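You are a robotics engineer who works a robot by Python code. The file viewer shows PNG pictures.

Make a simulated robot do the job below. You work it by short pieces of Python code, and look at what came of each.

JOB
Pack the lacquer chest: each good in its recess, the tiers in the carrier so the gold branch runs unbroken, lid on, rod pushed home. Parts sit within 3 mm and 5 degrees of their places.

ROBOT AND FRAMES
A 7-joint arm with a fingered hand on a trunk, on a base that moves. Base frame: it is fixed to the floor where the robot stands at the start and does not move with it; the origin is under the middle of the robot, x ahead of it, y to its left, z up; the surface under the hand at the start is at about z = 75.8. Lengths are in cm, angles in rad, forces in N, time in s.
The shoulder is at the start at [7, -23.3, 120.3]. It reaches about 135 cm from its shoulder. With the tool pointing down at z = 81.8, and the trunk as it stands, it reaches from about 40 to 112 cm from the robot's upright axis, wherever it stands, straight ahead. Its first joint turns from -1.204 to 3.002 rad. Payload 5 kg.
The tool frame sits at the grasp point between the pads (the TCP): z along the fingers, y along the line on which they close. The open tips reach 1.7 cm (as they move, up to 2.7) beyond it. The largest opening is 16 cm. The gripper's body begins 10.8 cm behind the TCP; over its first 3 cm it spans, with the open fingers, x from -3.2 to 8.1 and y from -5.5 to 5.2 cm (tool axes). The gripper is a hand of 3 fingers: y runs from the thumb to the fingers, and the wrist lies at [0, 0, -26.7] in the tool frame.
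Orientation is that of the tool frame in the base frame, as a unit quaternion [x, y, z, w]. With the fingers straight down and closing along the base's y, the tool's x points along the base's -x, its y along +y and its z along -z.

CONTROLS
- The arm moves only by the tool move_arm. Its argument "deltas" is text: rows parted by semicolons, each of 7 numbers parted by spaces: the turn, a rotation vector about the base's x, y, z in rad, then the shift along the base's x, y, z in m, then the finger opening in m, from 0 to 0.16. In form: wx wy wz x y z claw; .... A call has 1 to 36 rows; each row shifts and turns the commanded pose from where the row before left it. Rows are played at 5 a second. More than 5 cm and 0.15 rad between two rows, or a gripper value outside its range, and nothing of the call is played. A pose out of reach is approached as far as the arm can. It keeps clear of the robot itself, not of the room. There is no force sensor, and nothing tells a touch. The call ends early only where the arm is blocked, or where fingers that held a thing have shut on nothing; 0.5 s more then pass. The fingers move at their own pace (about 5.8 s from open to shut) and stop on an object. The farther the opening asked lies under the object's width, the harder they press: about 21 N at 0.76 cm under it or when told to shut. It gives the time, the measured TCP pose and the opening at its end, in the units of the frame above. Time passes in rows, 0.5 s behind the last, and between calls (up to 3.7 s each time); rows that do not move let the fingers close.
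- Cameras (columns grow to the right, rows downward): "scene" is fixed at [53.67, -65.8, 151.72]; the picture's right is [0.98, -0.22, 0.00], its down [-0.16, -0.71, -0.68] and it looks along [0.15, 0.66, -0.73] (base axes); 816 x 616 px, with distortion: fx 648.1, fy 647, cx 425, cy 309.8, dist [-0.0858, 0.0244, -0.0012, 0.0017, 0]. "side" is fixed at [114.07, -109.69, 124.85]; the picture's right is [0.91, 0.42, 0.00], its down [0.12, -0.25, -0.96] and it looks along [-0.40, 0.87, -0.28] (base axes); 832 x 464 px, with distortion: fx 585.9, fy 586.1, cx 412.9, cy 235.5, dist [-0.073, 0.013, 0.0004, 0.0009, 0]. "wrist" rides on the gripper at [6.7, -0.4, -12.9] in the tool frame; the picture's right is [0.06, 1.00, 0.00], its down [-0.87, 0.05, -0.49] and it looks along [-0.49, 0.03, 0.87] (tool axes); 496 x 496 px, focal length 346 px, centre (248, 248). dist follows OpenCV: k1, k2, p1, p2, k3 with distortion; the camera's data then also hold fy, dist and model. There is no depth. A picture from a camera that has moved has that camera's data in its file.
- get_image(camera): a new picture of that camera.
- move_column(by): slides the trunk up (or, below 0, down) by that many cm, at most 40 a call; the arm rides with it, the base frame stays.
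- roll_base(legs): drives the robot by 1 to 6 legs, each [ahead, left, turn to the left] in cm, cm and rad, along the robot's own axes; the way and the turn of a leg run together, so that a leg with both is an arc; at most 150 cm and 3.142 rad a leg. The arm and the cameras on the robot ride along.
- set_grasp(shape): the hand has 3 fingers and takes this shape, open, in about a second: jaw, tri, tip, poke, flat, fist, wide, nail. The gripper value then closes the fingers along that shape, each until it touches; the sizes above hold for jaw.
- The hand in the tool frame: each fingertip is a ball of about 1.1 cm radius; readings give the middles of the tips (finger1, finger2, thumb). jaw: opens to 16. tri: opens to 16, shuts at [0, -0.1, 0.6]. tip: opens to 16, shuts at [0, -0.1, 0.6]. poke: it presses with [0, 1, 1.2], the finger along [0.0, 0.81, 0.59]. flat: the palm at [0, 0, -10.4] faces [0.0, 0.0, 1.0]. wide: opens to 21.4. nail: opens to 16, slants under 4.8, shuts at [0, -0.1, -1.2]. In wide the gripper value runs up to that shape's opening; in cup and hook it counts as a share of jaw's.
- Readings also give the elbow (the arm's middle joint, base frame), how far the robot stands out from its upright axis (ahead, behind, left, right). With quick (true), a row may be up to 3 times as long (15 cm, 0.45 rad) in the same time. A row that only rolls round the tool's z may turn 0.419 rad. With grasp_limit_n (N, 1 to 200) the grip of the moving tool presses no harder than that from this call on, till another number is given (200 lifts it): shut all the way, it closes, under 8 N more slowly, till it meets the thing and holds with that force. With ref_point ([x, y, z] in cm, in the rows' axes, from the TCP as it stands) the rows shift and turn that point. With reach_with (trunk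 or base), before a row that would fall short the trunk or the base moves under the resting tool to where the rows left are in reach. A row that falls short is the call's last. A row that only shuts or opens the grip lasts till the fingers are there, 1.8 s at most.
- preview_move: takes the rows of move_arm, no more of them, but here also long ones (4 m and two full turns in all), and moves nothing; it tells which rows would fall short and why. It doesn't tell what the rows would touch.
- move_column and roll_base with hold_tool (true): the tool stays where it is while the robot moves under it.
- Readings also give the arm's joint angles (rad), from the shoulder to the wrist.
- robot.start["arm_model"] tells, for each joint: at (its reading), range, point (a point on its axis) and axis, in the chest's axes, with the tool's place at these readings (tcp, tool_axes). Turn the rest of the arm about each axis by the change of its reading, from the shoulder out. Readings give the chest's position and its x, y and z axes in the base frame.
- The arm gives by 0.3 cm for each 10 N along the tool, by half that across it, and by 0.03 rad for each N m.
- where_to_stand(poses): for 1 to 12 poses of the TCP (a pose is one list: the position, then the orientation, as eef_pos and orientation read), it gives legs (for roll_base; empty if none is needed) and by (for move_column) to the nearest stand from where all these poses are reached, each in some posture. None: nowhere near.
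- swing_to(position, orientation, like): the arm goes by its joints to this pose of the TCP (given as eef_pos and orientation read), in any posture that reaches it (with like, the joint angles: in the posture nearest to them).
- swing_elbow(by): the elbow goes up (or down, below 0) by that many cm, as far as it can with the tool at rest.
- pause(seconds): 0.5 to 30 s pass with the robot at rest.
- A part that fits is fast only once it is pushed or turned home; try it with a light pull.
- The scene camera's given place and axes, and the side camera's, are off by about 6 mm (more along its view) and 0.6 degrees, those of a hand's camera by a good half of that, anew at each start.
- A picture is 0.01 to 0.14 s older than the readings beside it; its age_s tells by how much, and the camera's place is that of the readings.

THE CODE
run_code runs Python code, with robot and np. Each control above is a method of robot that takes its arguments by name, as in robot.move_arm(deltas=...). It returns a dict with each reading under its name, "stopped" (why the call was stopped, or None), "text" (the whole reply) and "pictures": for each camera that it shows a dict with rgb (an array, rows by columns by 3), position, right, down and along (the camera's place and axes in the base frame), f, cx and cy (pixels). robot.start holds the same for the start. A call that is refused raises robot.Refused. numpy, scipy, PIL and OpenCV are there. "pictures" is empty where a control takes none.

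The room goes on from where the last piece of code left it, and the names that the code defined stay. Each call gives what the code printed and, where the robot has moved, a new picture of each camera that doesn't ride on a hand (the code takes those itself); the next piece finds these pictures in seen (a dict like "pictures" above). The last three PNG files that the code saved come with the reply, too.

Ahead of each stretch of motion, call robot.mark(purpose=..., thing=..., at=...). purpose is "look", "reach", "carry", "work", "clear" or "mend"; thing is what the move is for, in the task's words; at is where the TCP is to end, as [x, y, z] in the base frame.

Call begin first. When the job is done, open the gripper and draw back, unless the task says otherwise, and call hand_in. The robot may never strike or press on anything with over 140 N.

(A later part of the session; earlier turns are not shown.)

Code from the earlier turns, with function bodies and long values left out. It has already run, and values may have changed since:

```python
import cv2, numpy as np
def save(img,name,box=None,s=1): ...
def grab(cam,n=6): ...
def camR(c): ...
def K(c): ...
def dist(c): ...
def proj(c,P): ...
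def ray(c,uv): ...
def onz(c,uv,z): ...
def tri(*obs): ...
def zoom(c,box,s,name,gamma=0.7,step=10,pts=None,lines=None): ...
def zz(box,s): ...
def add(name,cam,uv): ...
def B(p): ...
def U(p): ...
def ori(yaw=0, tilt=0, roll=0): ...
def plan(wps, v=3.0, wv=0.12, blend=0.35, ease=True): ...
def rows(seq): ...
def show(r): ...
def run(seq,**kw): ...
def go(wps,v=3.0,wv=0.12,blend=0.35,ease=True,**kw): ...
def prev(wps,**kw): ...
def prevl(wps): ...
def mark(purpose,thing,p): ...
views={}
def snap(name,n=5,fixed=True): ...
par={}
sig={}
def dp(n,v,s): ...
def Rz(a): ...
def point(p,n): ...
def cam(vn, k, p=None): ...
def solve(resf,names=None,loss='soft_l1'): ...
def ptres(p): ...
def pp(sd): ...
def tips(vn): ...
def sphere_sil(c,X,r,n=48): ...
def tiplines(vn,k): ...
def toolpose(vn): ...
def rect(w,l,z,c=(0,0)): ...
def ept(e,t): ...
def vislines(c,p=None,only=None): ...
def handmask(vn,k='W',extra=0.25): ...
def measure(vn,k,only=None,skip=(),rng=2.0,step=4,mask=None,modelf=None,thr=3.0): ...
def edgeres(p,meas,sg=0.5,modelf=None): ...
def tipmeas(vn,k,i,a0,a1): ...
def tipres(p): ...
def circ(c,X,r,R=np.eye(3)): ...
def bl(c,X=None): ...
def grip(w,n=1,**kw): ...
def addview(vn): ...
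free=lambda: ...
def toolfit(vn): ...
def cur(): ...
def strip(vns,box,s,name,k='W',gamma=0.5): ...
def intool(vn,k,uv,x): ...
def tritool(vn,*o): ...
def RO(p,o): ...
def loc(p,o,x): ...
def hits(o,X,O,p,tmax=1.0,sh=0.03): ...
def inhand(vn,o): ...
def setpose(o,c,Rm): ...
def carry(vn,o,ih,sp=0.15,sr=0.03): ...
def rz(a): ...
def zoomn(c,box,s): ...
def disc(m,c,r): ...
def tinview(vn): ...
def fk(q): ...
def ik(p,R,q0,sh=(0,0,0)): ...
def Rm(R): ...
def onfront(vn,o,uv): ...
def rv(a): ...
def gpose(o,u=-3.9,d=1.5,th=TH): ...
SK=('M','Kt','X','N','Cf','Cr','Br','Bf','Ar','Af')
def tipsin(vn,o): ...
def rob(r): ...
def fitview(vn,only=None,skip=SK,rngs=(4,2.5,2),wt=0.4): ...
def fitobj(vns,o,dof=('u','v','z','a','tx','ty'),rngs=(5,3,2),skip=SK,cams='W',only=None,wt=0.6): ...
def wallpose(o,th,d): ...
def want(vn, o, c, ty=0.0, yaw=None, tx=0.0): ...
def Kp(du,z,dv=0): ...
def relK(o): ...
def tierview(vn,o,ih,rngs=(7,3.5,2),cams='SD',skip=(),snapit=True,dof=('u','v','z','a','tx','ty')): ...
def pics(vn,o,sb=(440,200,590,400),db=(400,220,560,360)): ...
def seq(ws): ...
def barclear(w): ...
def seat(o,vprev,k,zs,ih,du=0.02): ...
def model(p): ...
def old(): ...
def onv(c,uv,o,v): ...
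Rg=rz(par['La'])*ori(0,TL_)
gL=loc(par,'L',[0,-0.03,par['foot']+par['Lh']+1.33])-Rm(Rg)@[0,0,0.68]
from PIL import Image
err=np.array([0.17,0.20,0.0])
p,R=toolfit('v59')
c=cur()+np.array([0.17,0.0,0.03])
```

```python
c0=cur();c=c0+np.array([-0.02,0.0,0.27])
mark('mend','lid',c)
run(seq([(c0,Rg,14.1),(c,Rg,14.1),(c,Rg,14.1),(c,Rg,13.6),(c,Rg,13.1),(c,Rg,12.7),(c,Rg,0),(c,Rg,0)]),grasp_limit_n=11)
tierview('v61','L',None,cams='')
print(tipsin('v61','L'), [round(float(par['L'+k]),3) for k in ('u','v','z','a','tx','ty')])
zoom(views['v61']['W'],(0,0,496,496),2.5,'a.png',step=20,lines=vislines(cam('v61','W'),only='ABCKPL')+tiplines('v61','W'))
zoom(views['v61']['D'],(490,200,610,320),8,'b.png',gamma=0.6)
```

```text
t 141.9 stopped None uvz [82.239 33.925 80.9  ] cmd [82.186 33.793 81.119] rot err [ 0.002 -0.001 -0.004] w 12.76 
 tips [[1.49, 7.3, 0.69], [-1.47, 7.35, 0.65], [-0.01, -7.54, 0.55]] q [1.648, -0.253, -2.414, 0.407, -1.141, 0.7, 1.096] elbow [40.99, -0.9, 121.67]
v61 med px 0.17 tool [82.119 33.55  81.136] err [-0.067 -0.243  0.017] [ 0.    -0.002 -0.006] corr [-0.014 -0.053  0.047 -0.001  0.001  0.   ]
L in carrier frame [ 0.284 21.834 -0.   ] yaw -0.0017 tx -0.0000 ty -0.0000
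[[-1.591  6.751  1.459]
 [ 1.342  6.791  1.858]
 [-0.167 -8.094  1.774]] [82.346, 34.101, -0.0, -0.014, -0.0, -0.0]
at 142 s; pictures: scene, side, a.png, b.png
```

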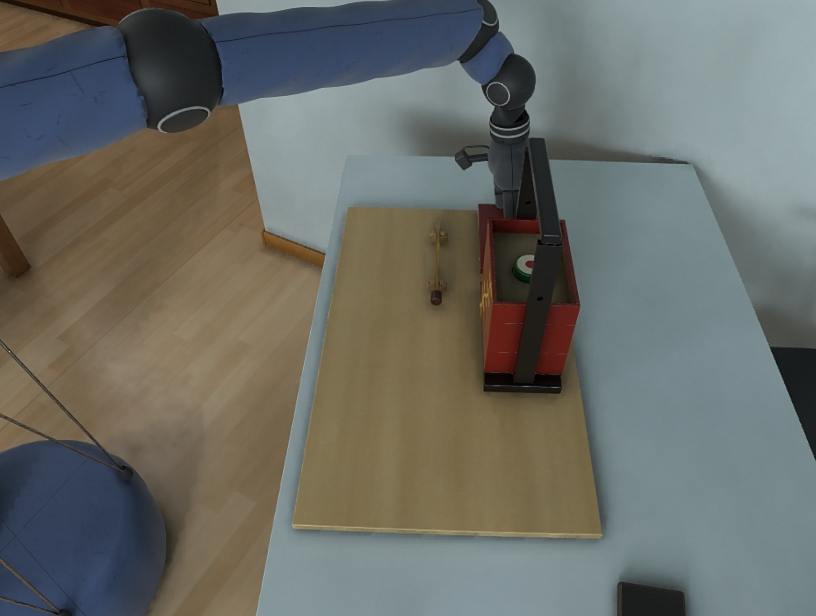

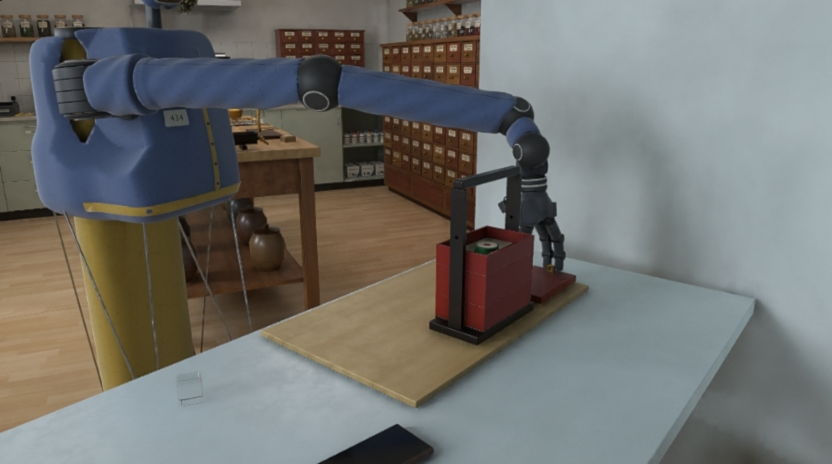

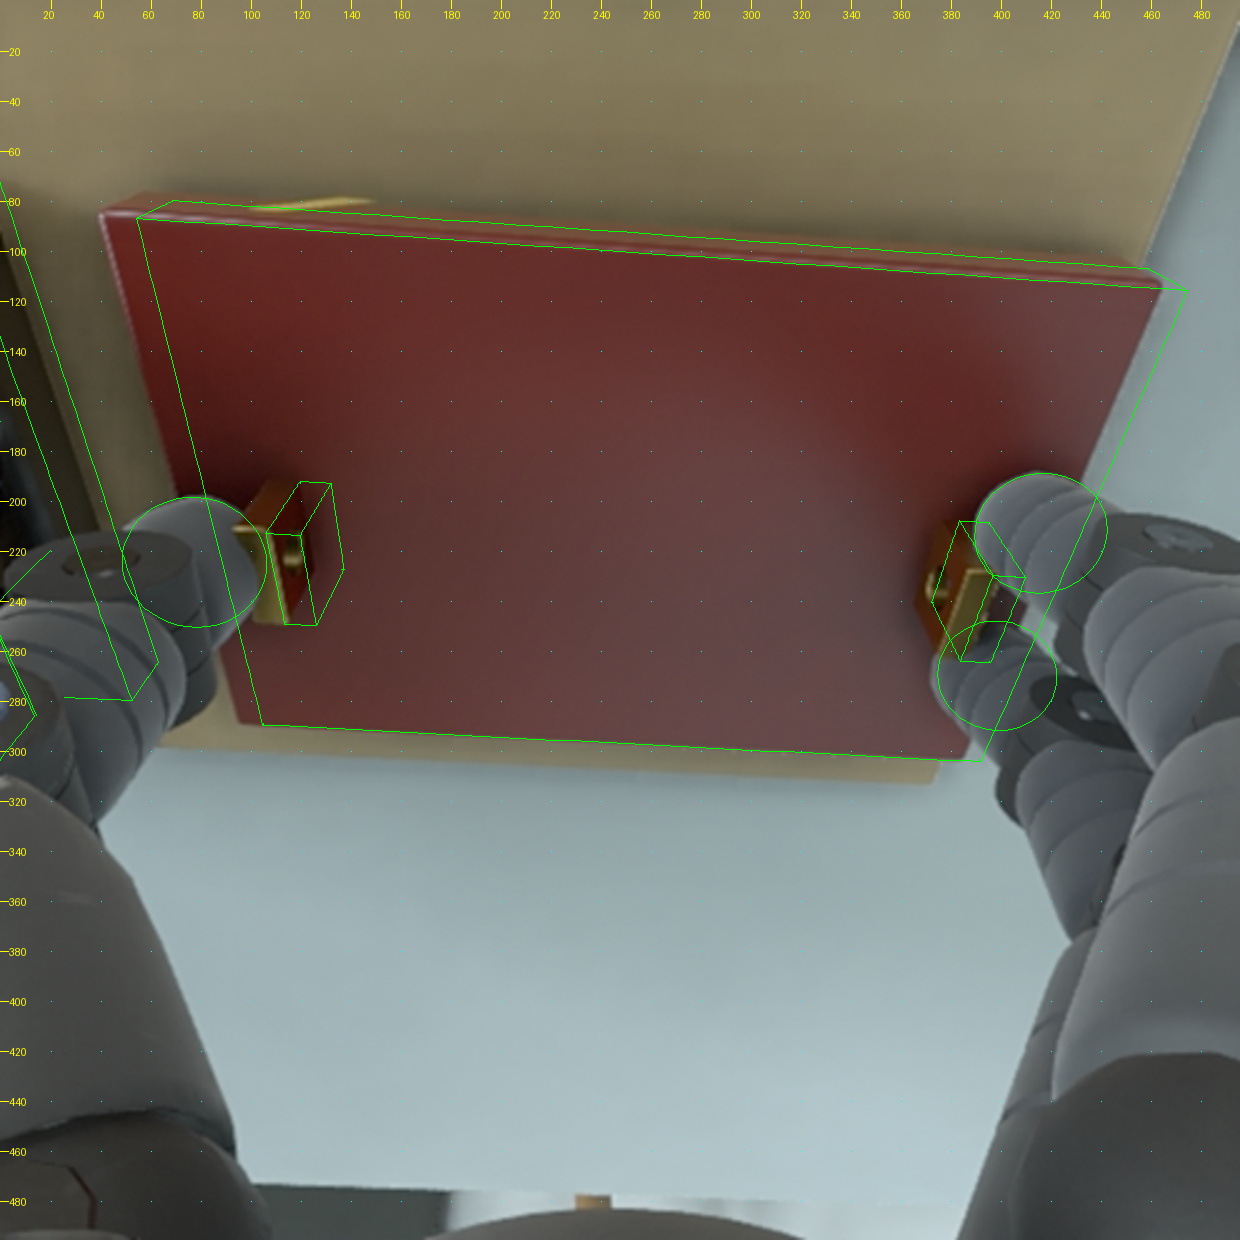

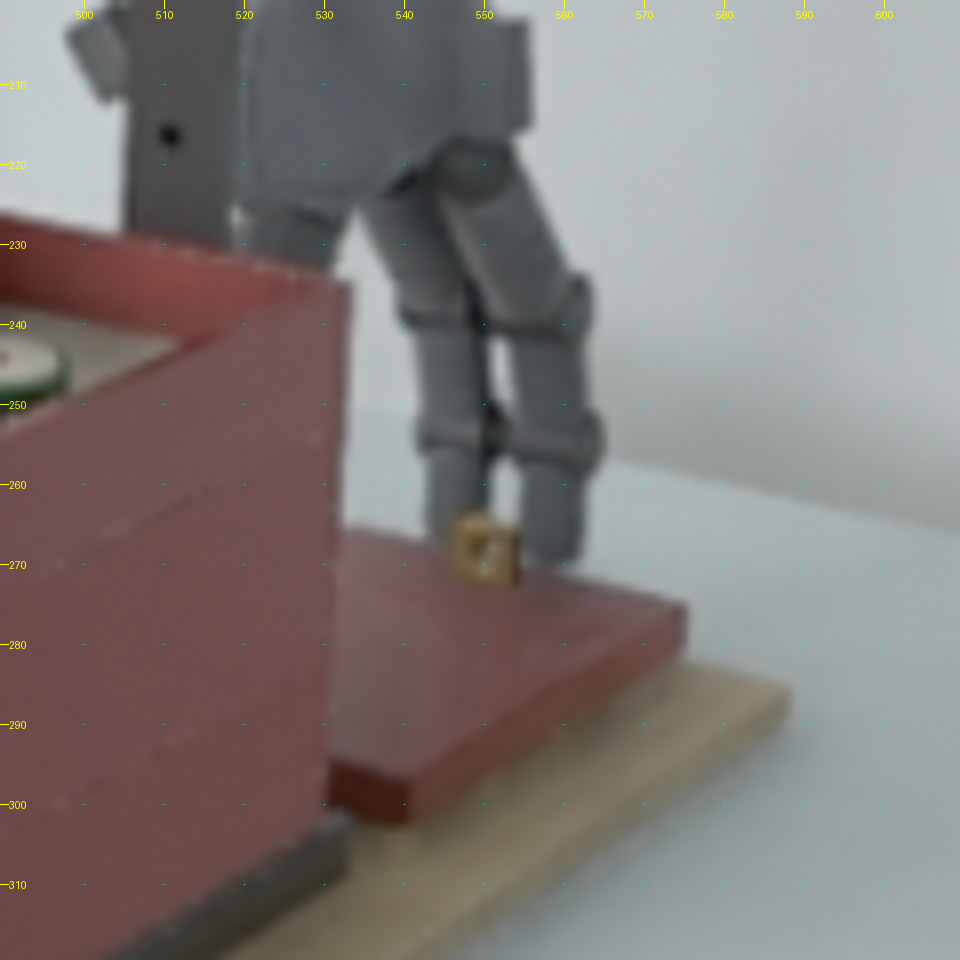

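```python
par['Lu']=82.2;par['Lv']=33.57
for k in 'uv': sig['L'+k]=(par['L'+k],0.5)
sig['La']=(par['La'],0.05)
tierview('v61','L',None,cams='D',snapit=False)
print(tipsin('v61','L'), [round(float(par['L'+k]),3) for k in ('u','v','z','a','tx','ty')])
zoom(views['v61']['W'],(0,0,496,496),2.5,'a.png',step=20,lines=vislines(cam('v61','W'),only='ABCKPL')+tiplines('v61','W'))
zoom(views['v61']['D'],(520,240,590,310),14,'b.png',gamma=0.6,lines=vislines(cam('v61','D'),only='ABCKPL')+tiplines('v61','D'))
```

```text
v61 med px 0.49 tool [82.064 33.743 81.01 ] err [-0.122 -0.05  -0.11 ] [ 0.003 -0.    -0.005] corr [-0.011  0.1   -0.066 -0.002 -0.002 -0.001]
L in carrier frame [ 0.083 21.557  0.   ] yaw 0.0002 tx 0.0000 ty -0.0000
[[-1.444  7.224  1.355]
 [ 1.491  7.261  1.749]
 [-0.03  -7.623  1.627]] [82.141, 33.826, 0.0, -0.012, 0.0, -0.0]
at 142 s; pictures: a.png, b.png
```

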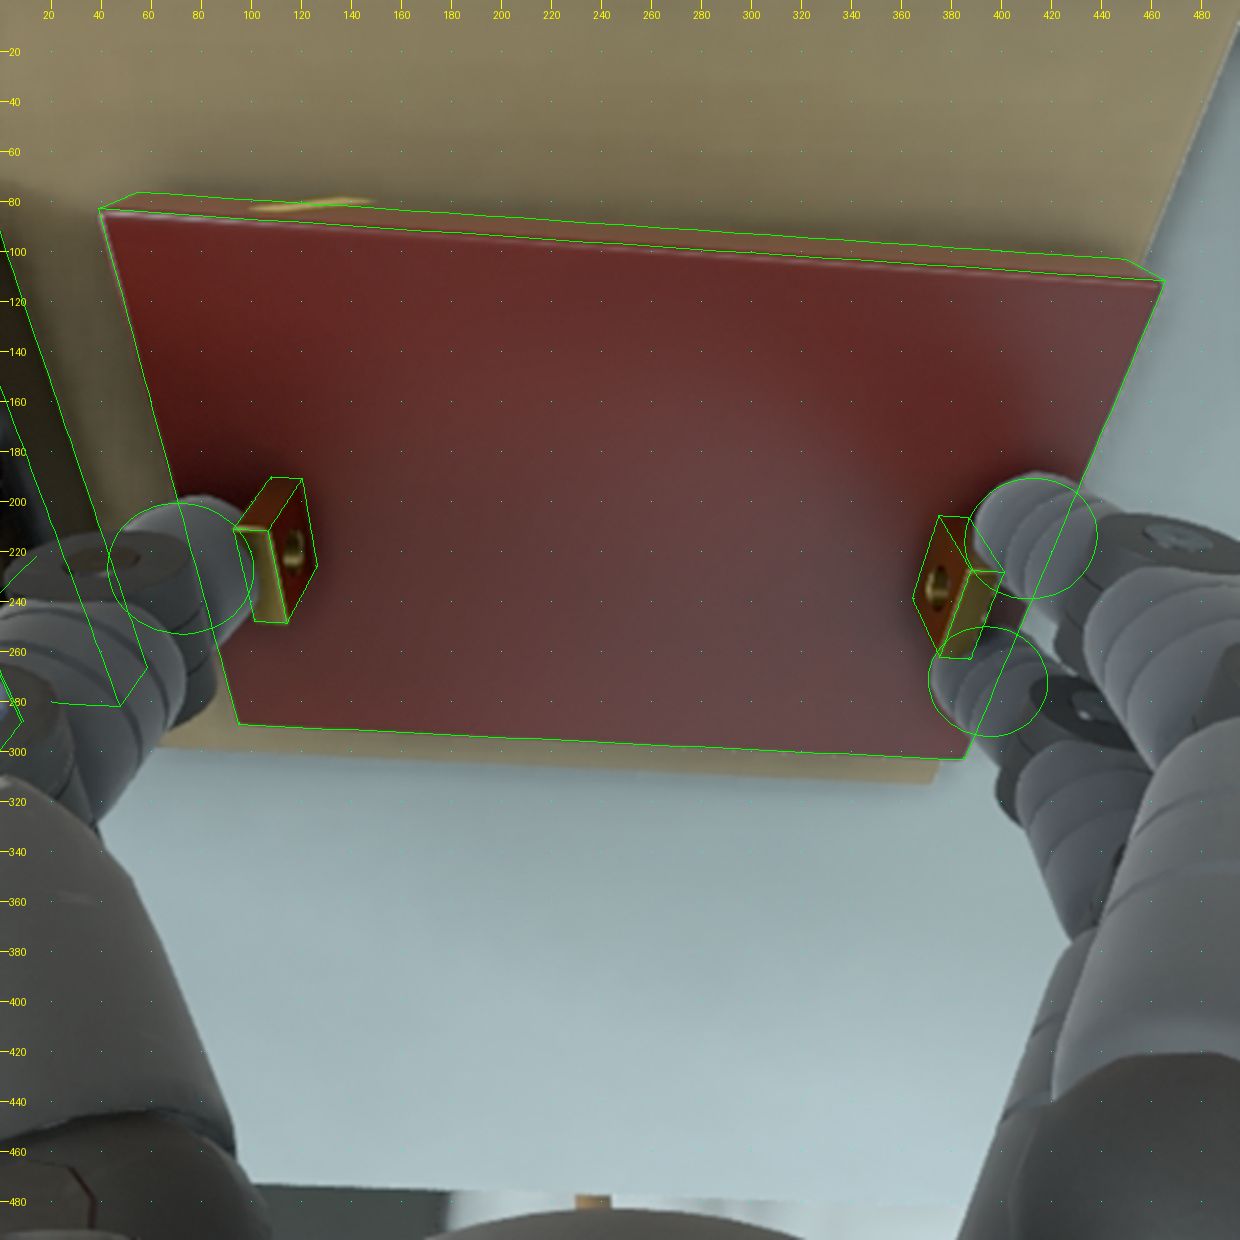

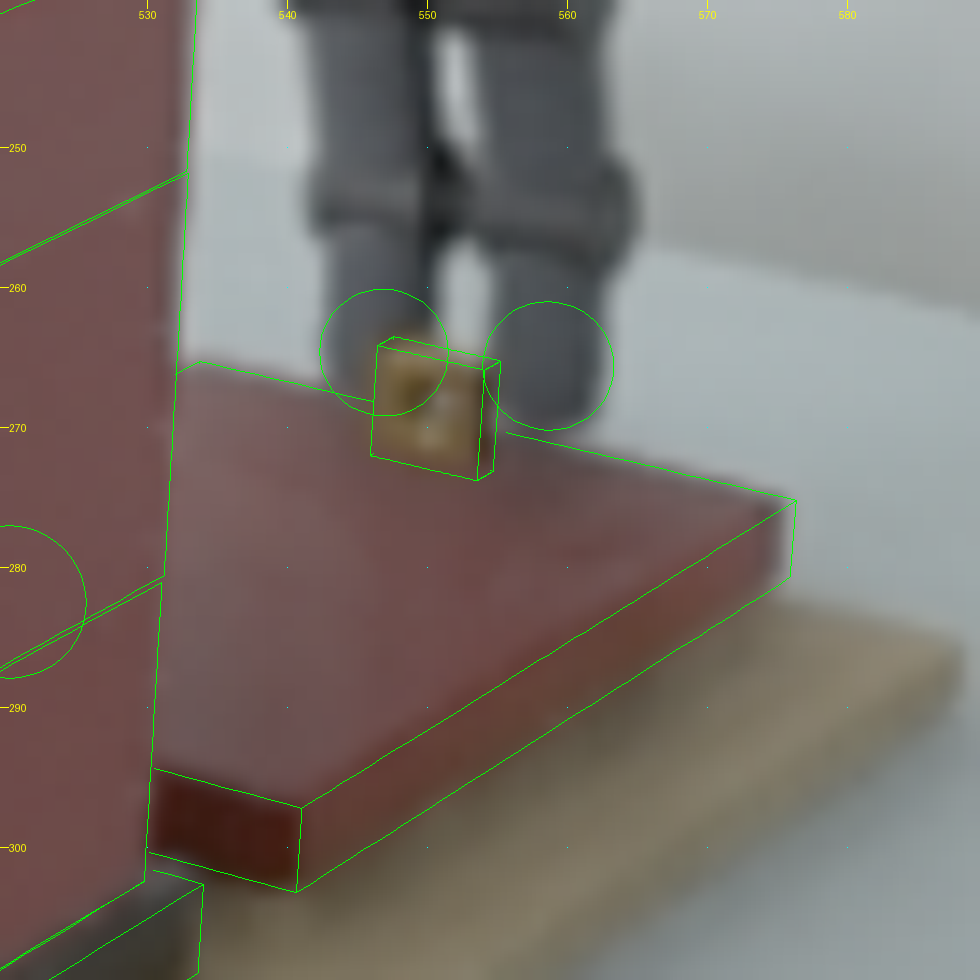

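```python
ihL=inhand('v61','L')
c0=cur();c=c0+np.array([-0.3,0,1.1])
mark('carry','lid',c)
run(seq([(c0+[0,0,0.15],Rg,0),(c0+[0,0,0.45],Rg,0),(c0+[-0.1,0,0.8],Rg,0),(c,Rg,0)]))
tierview('v62','L',ihL,cams='D')
print(tipsin('v62','L'), [round(float(par['L'+k]),3) for k in ('u','v','z','a','tx','ty')])
zoom(views['v62']['W'],(0,0,496,496),2.5,'a.png',step=20,lines=vislines(cam('v62','W'),only='ABCKPL')+tiplines('v62','W'))
zoom(views['v62']['D'],(520,240,590,310),14,'b.png',gamma=0.6,lines=vislines(cam('v62','D'),only='ABCKPL')+tiplines('v62','D'))
```

```text
t 143.3 stopped None uvz [81.974 33.951 82.16 ] cmd [81.886 33.793 82.219] rot err [ 0.002 -0.001 -0.004] w 12.76 
 tips [[1.49, 7.3, 0.69], [-1.47, 7.35, 0.65], [-0.01, -7.54, 0.55]] q [1.669, -0.241, -2.381, 0.44, -1.159, 0.675, 1.094] elbow [41.15, -1.52, 123.27]
v62 med px 0.27 tool [81.782 33.837 82.29 ] err [-0.104  0.045  0.07 ] [ 0.002 -0.001 -0.003] corr [-0.044  0.078  0.004 -0.    -0.002 -0.001]
L in carrier frame [-0.104 21.644  1.229] yaw 0.0000 tx -0.0001 ty 0.0051
[[-1.566  7.224  1.388]
 [ 1.366  7.266  1.801]
 [-0.131 -7.62   1.685]] [81.955, 33.916, 1.229, -0.012, -0.0, 0.005]
at 143 s; pictures: scene, side, a.png, b.png
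```

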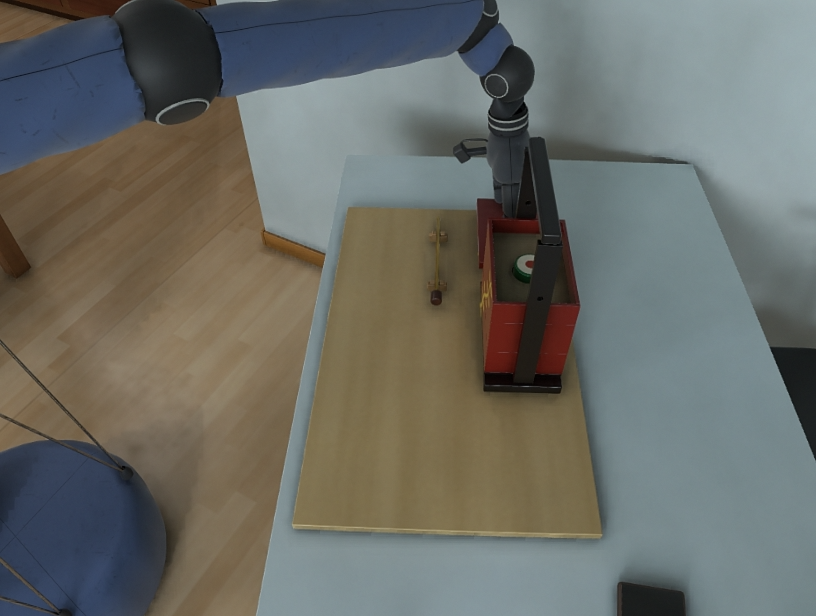

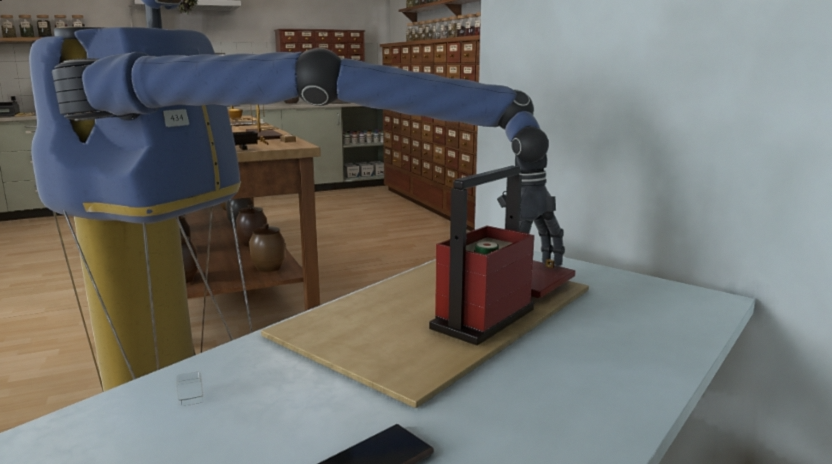

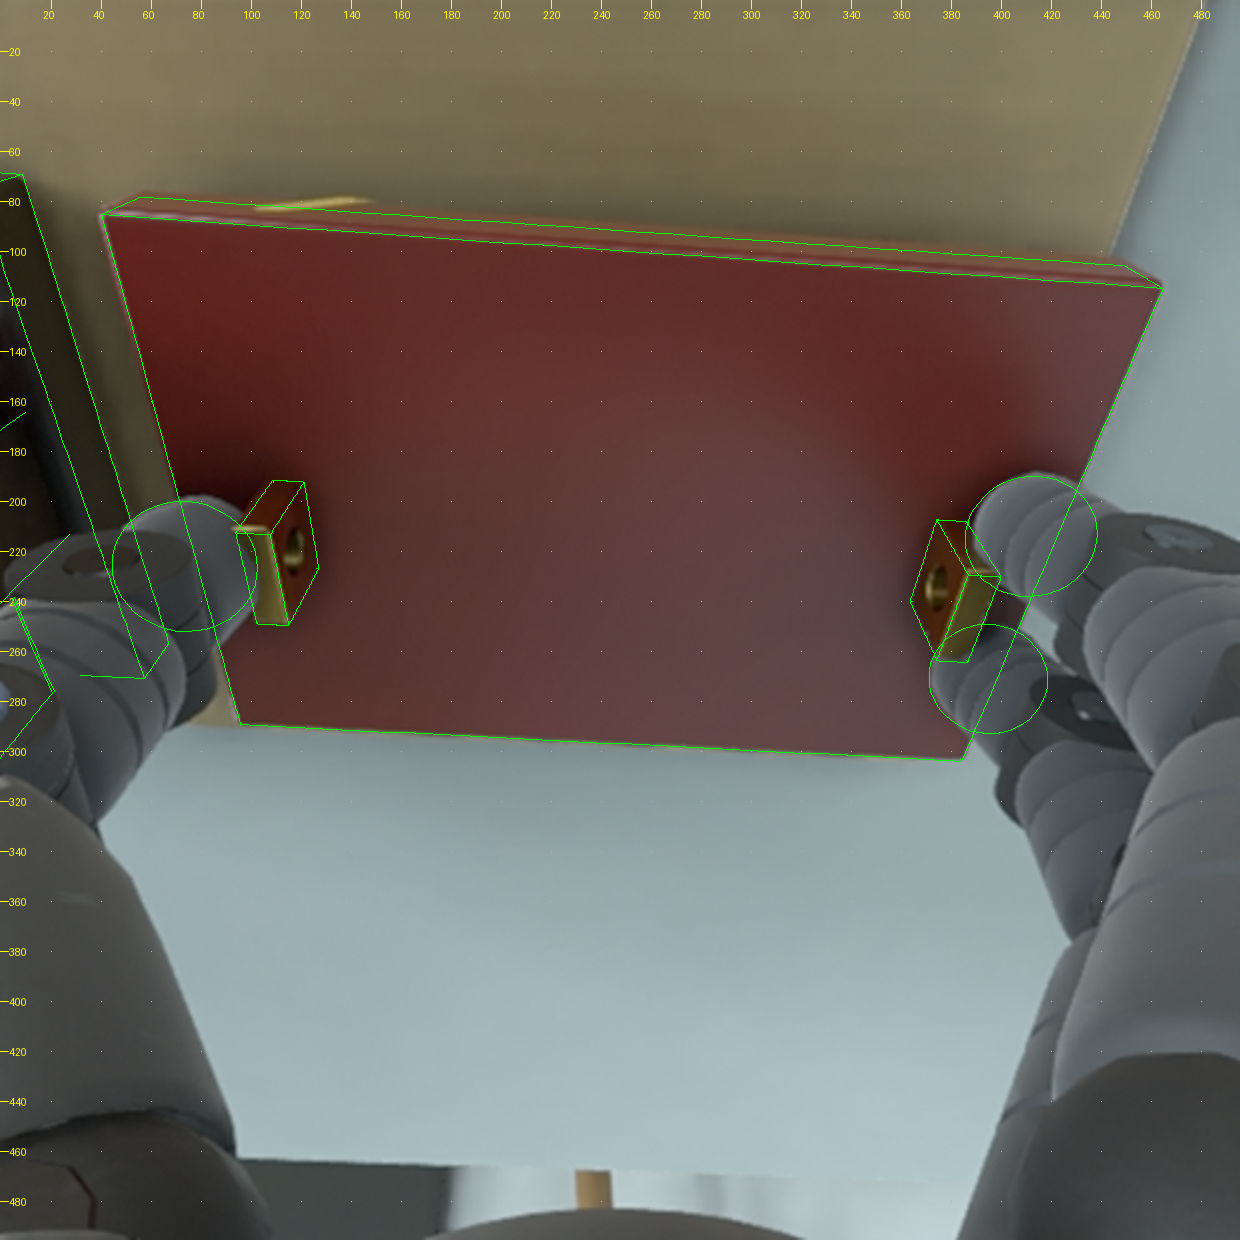

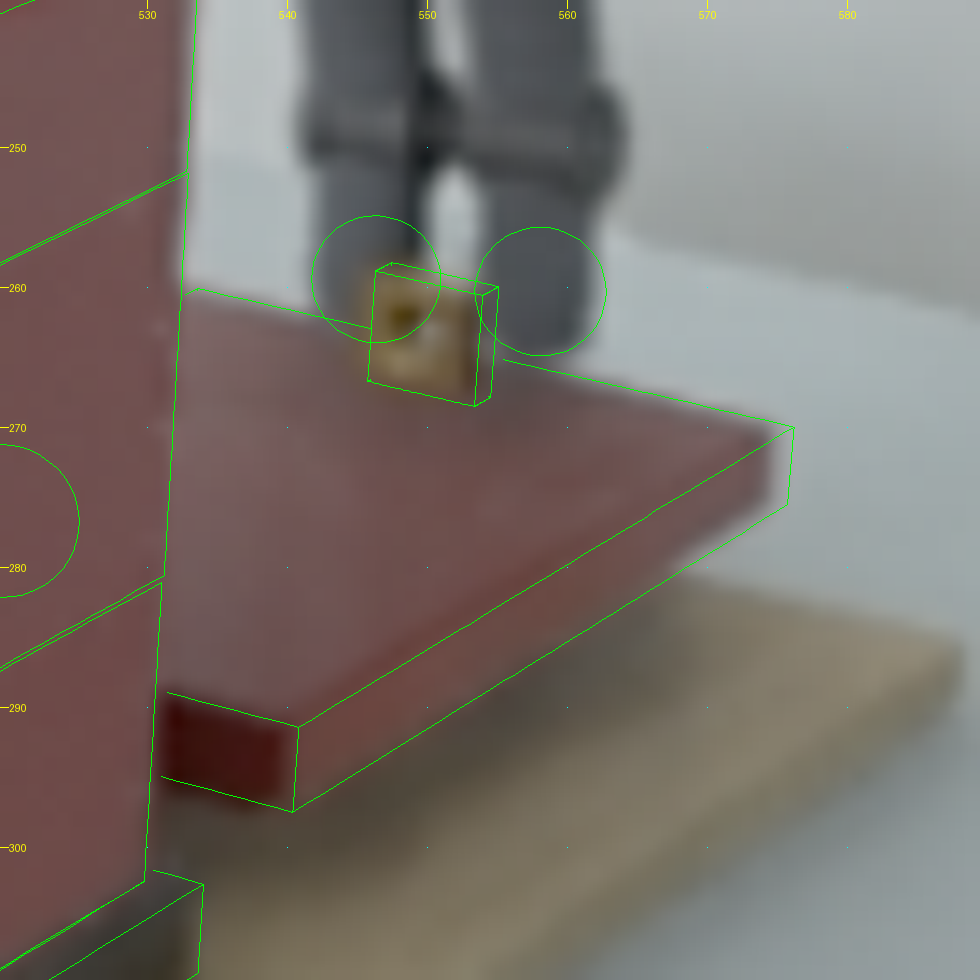

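```python
carry('v62','L',ihL)
wps=[want('v62','L',Kp(-4.5,9,21.4)),want('v62','L',Kp(-8.6,17.9,19.8)),want('v62','L',Kp(-8.8,17.8,8)),want('v62','L',Kp(-8.0,17.1,0))]
print([w[0] for w in wps]);prev(wps,v=2.2)
print(barclear(want('v62','L',Kp(-4,16.3,0),ty=0.03)))
```

```text
[array([77.584, 33.596, 89.94 ]), array([73.465, 32.045, 98.84 ]), array([73.123, 20.249, 98.74 ]), array([73.827, 12.24 , 98.04 ])]
every row is in reach
fingertips at the last pose, as now bent (base frame): [[75.1, 1.2, 97.1], [78.0, 0.5, 97.5], [72.7, -13.5, 97.4]]
[[-3.465  0.135 -7.059]
 [-3.587  0.136 -8.439]]
at 143 s; pictures: scene, side
```

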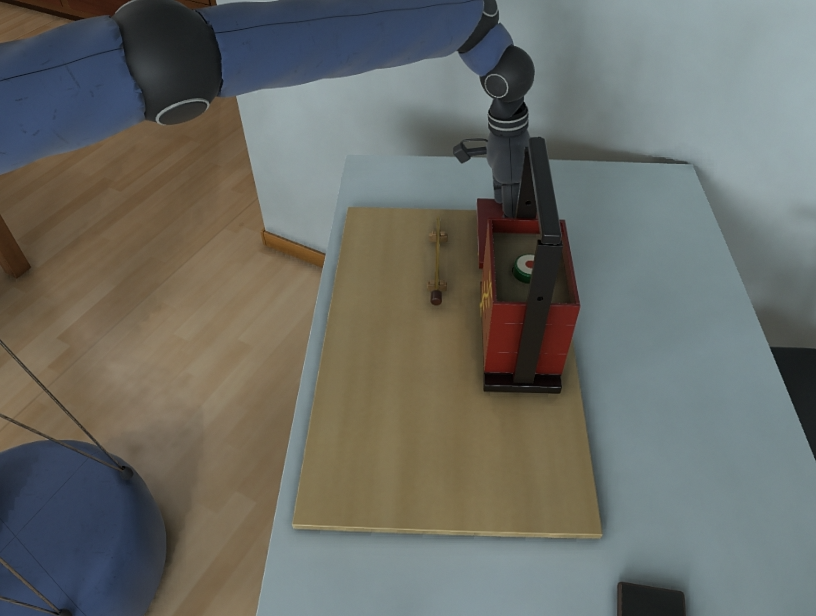

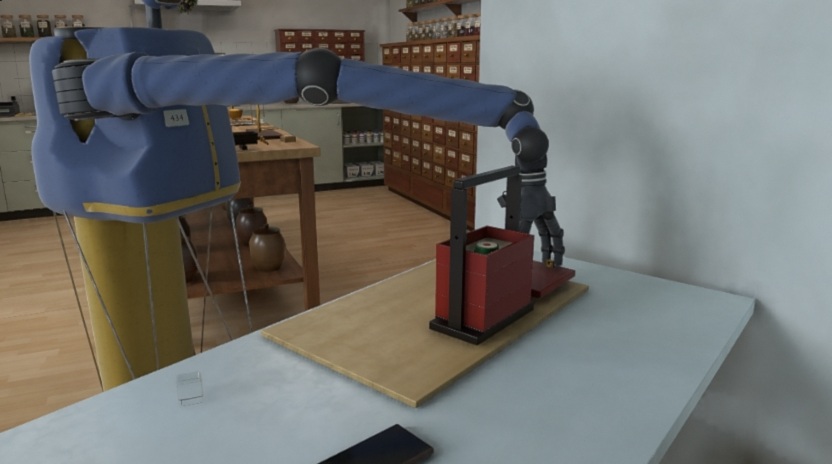

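```python
mark('carry','lid',wps[-1][0])
go(wps,v=2.2)
tierview('v63','L',ihL,cams='SD')
print(tipsin('v63','L'), [round(float(par['L'+k]),3) for k in ('u','v','z','a','tx','ty')])
print(inhand('v63','L')[0],ihL[0])
V=views['v63']
zoom(V['W'],(0,0,496,496),2.5,'a.png',step=20,lines=vislines(cam('v63','W'),only='ABCKPL'))
zoom(V['D'],(390,190,550,310),8,'b.png',gamma=0.6,lines=vislines(cam('v63','D'),only='ABCKPL'));zoom(V['S'],(420,170,600,340),7,'c.png',gamma=0.6,lines=vislines(cam('v63','S'),only='ABCKPL'))
```

```text
t 148.3 stopped None uvz [73.965 12.416 97.9  ] cmd [73.827 12.24  98.04 ] rot err [ 0.001 -0.002 -0.003] w 12.61 
 tips [[1.49, 7.29, 0.51], [-1.47, 7.35, 0.65], [-0.01, -7.54, 0.55]] q [2.011, 0.325, -2.096, 1.356, -1.25, 0.365, 1.269] elbow [37.48, -31.93, 141.94]
v63 med px 0.32 tool [73.842 12.258 97.98 ] err [ 0.016  0.018 -0.06 ] [ 0.001 -0.003 -0.003] corr [-0.009  0.026 -0.038 -0.001 -0.     0.001]
L in carrier frame [-7.796 -0.023 16.981] yaw 0.0002 tx 0.0039 ty -0.0286
[[-1.456  7.224  1.525]
 [ 1.504  7.273  1.661]
 [-0.016 -7.611  1.658]] [74.003, 12.342, 16.981, -0.012, 0.004, -0.029]
[0.315 0.079 3.895] [0.394 0.073 3.897]
at 148 s; pictures: scene, side, a.png, b.png, c.png
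```

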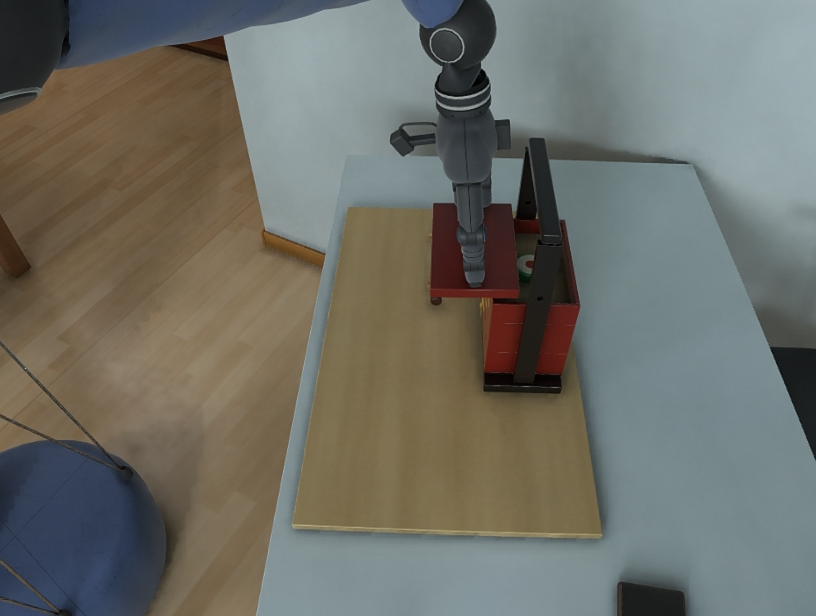

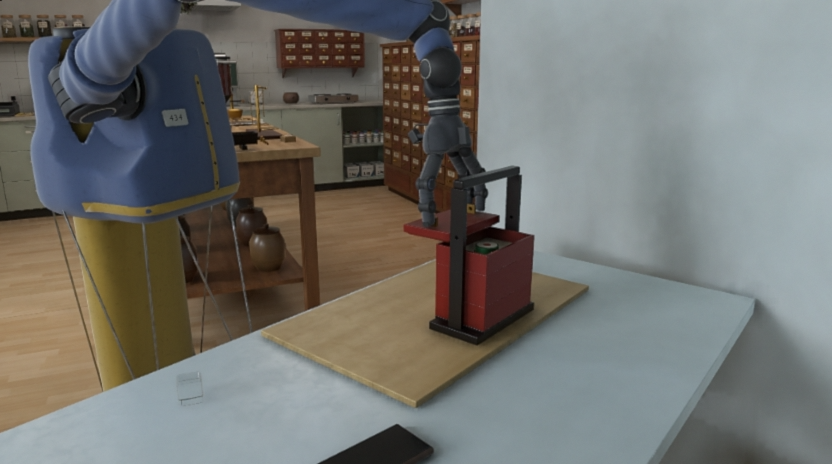

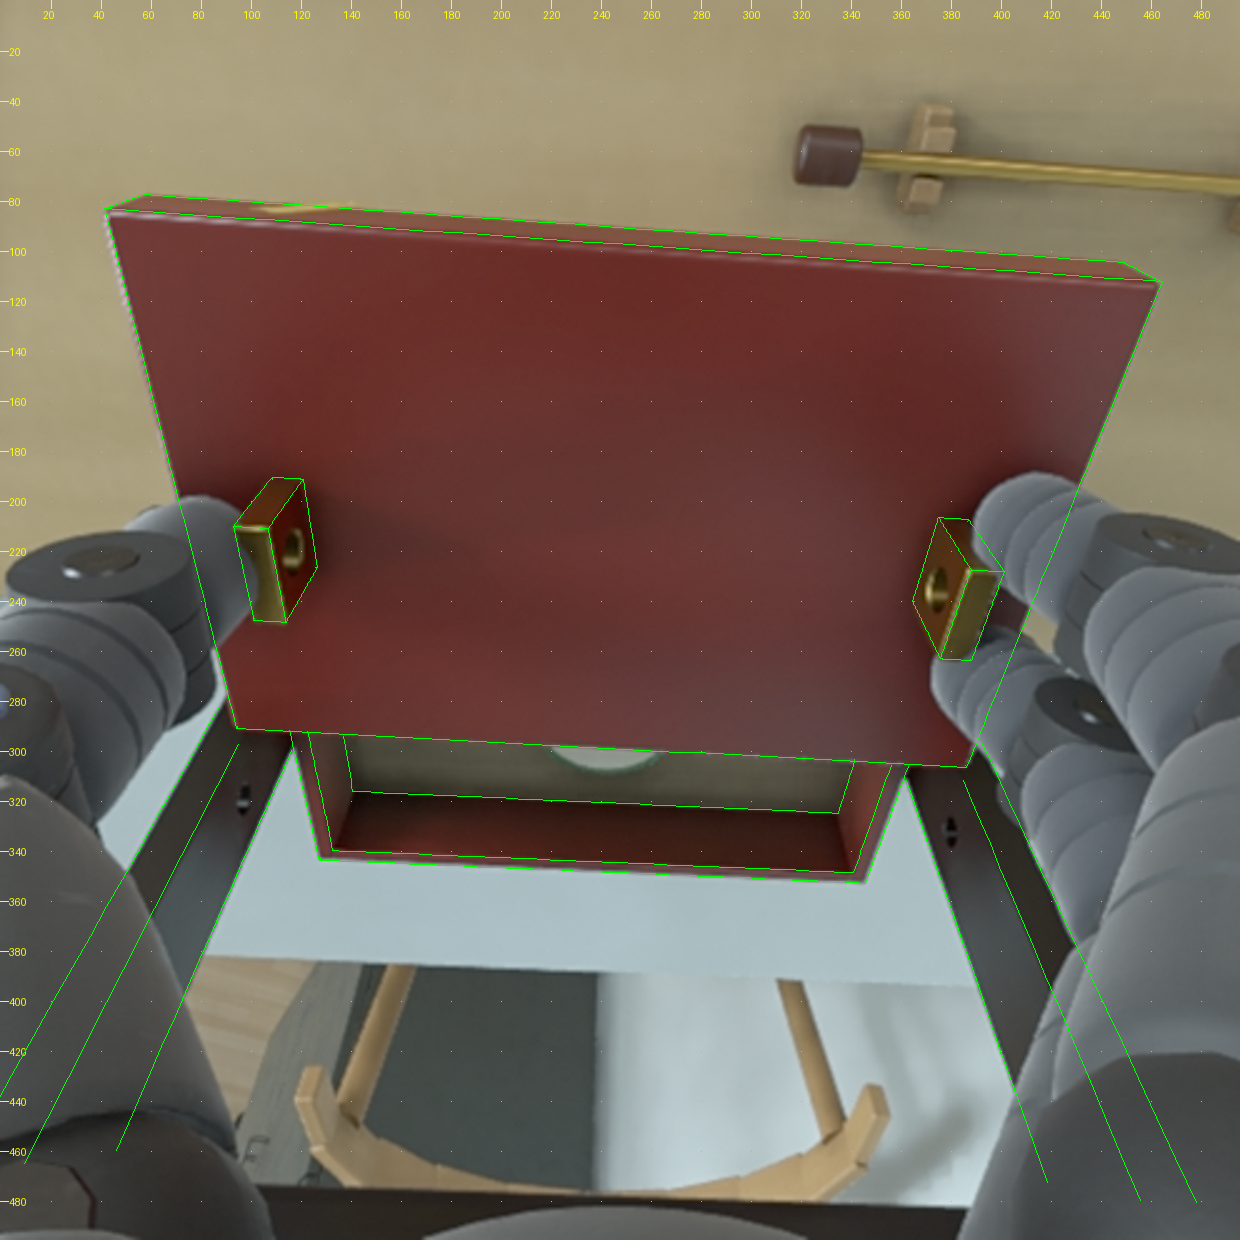

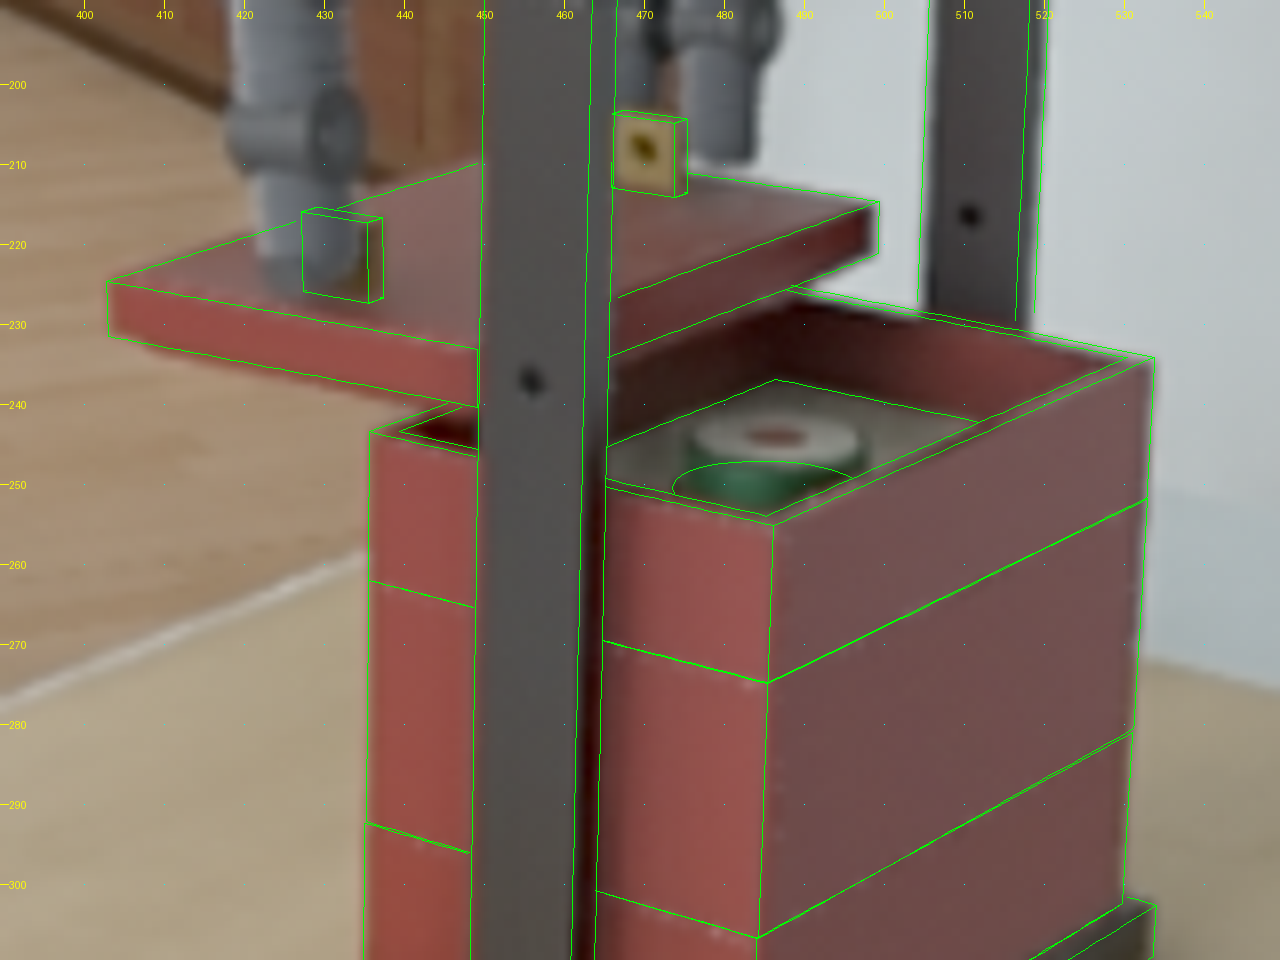

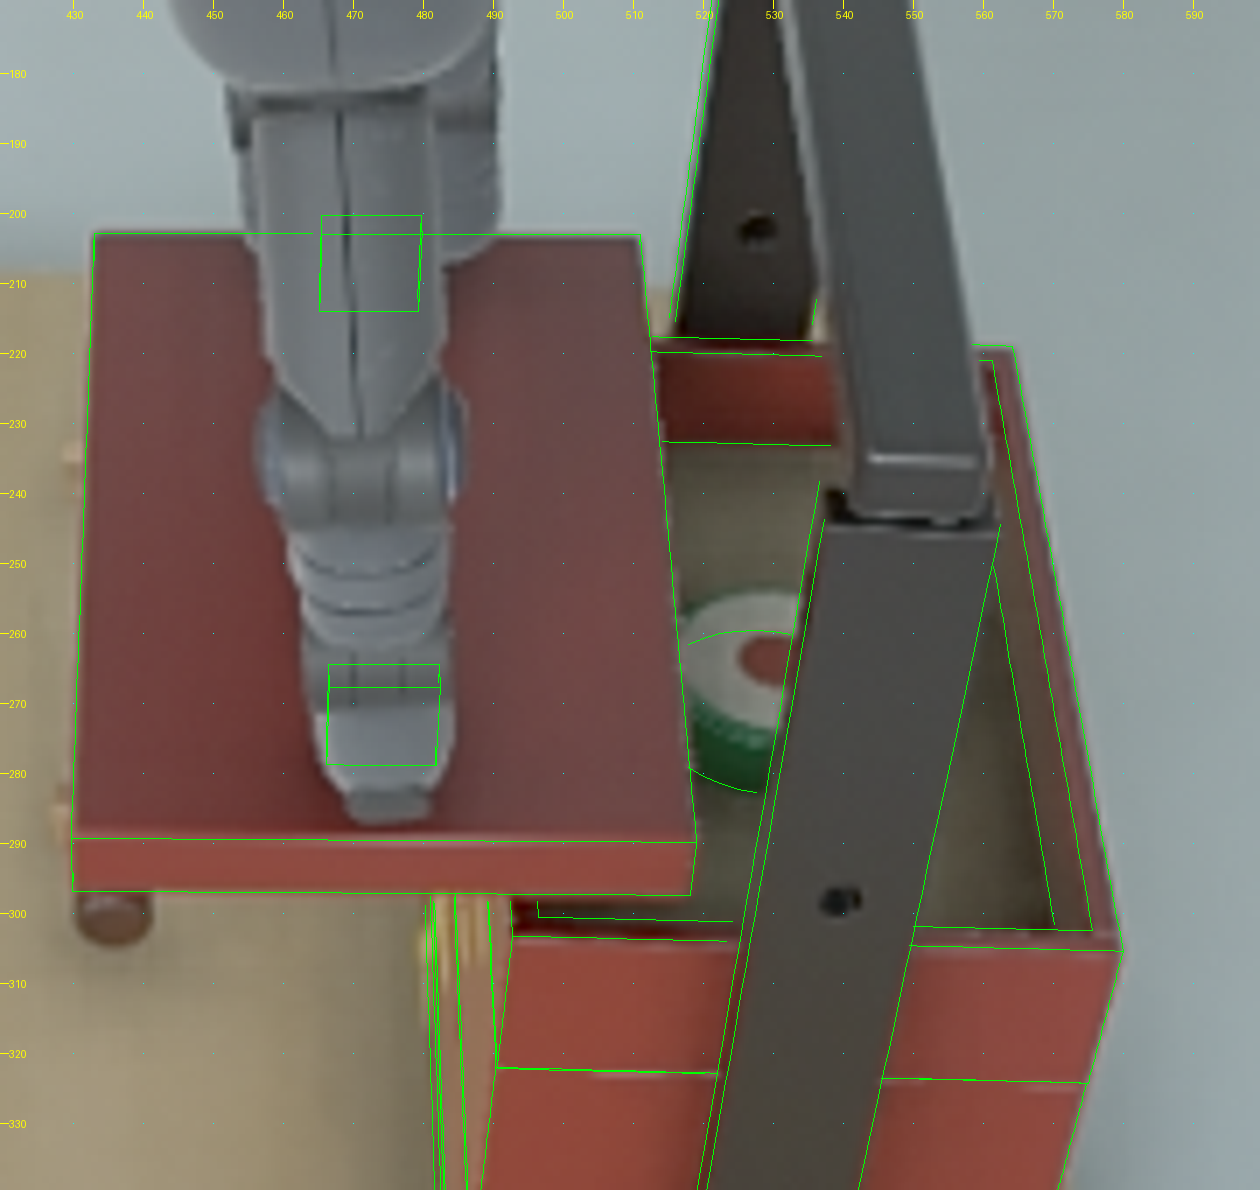

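```python
ihL=inhand('v63','L')
w1=want('v63','L',Kp(-4.15,16.58,-0.02),ty=0.0)
print(barclear(w1),barclear(want('v63','L',Kp(-4.15,16.27,-0.02),ty=0.025)))
mark('carry','lid',w1[0])
go([w1],v=1.0)
tierview('v64','L',ihL,cams='SD')
print(tipsin('v64','L'))
def pics2(vn,db=(410,190,550,300),sb=(440,170,600,340)):
    V=views[vn]
    zoom(V['W'],(0,0,496,496),2.5,'a.png',step=20,lines=vislines(cam(vn,'W'),only='ABCKPL'))
    zoom(V['D'],db,9,'b.png',gamma=0.6);zoom(V['S'],sb,7,'c.png',gamma=0.6)
pics2('v64')
```

```text
[[-3.797  0.09  -6.622]
 [-3.922  0.086 -8.002]] [[-3.553  0.085 -7.031]
 [-3.643  0.08  -8.413]]
t 149.9 stopped None uvz [77.528 12.359 97.64 ] cmd [77.584 12.214 97.642] rot err [ 0.001 -0.005 -0.002] w 12.61 
 tips [[1.49, 7.29, 0.51], [-1.47, 7.35, 0.65], [-0.01, -7.54, 0.55]] q [1.981, 0.274, -2.124, 1.201, -1.269, 0.429, 1.164] elbow [38.72, -29.32, 140.62]
v64 med px 0.33 tool [77.596 12.332 97.569] err [ 0.011  0.118 -0.073] [-0.001 -0.006 -0.001] corr [ 0.024  0.113 -0.066  0.002 -0.002  0.001]
L in carrier frame [-4.106  0.085 16.604] yaw -0.0004 tx -0.0049 ty -0.0213
[[-1.451  7.2    1.538]
 [ 1.512  7.255  1.621]
 [ 0.023 -7.633  1.596]]
at 150 s; pictures: scene, side, a.png, b.png, c.png
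```

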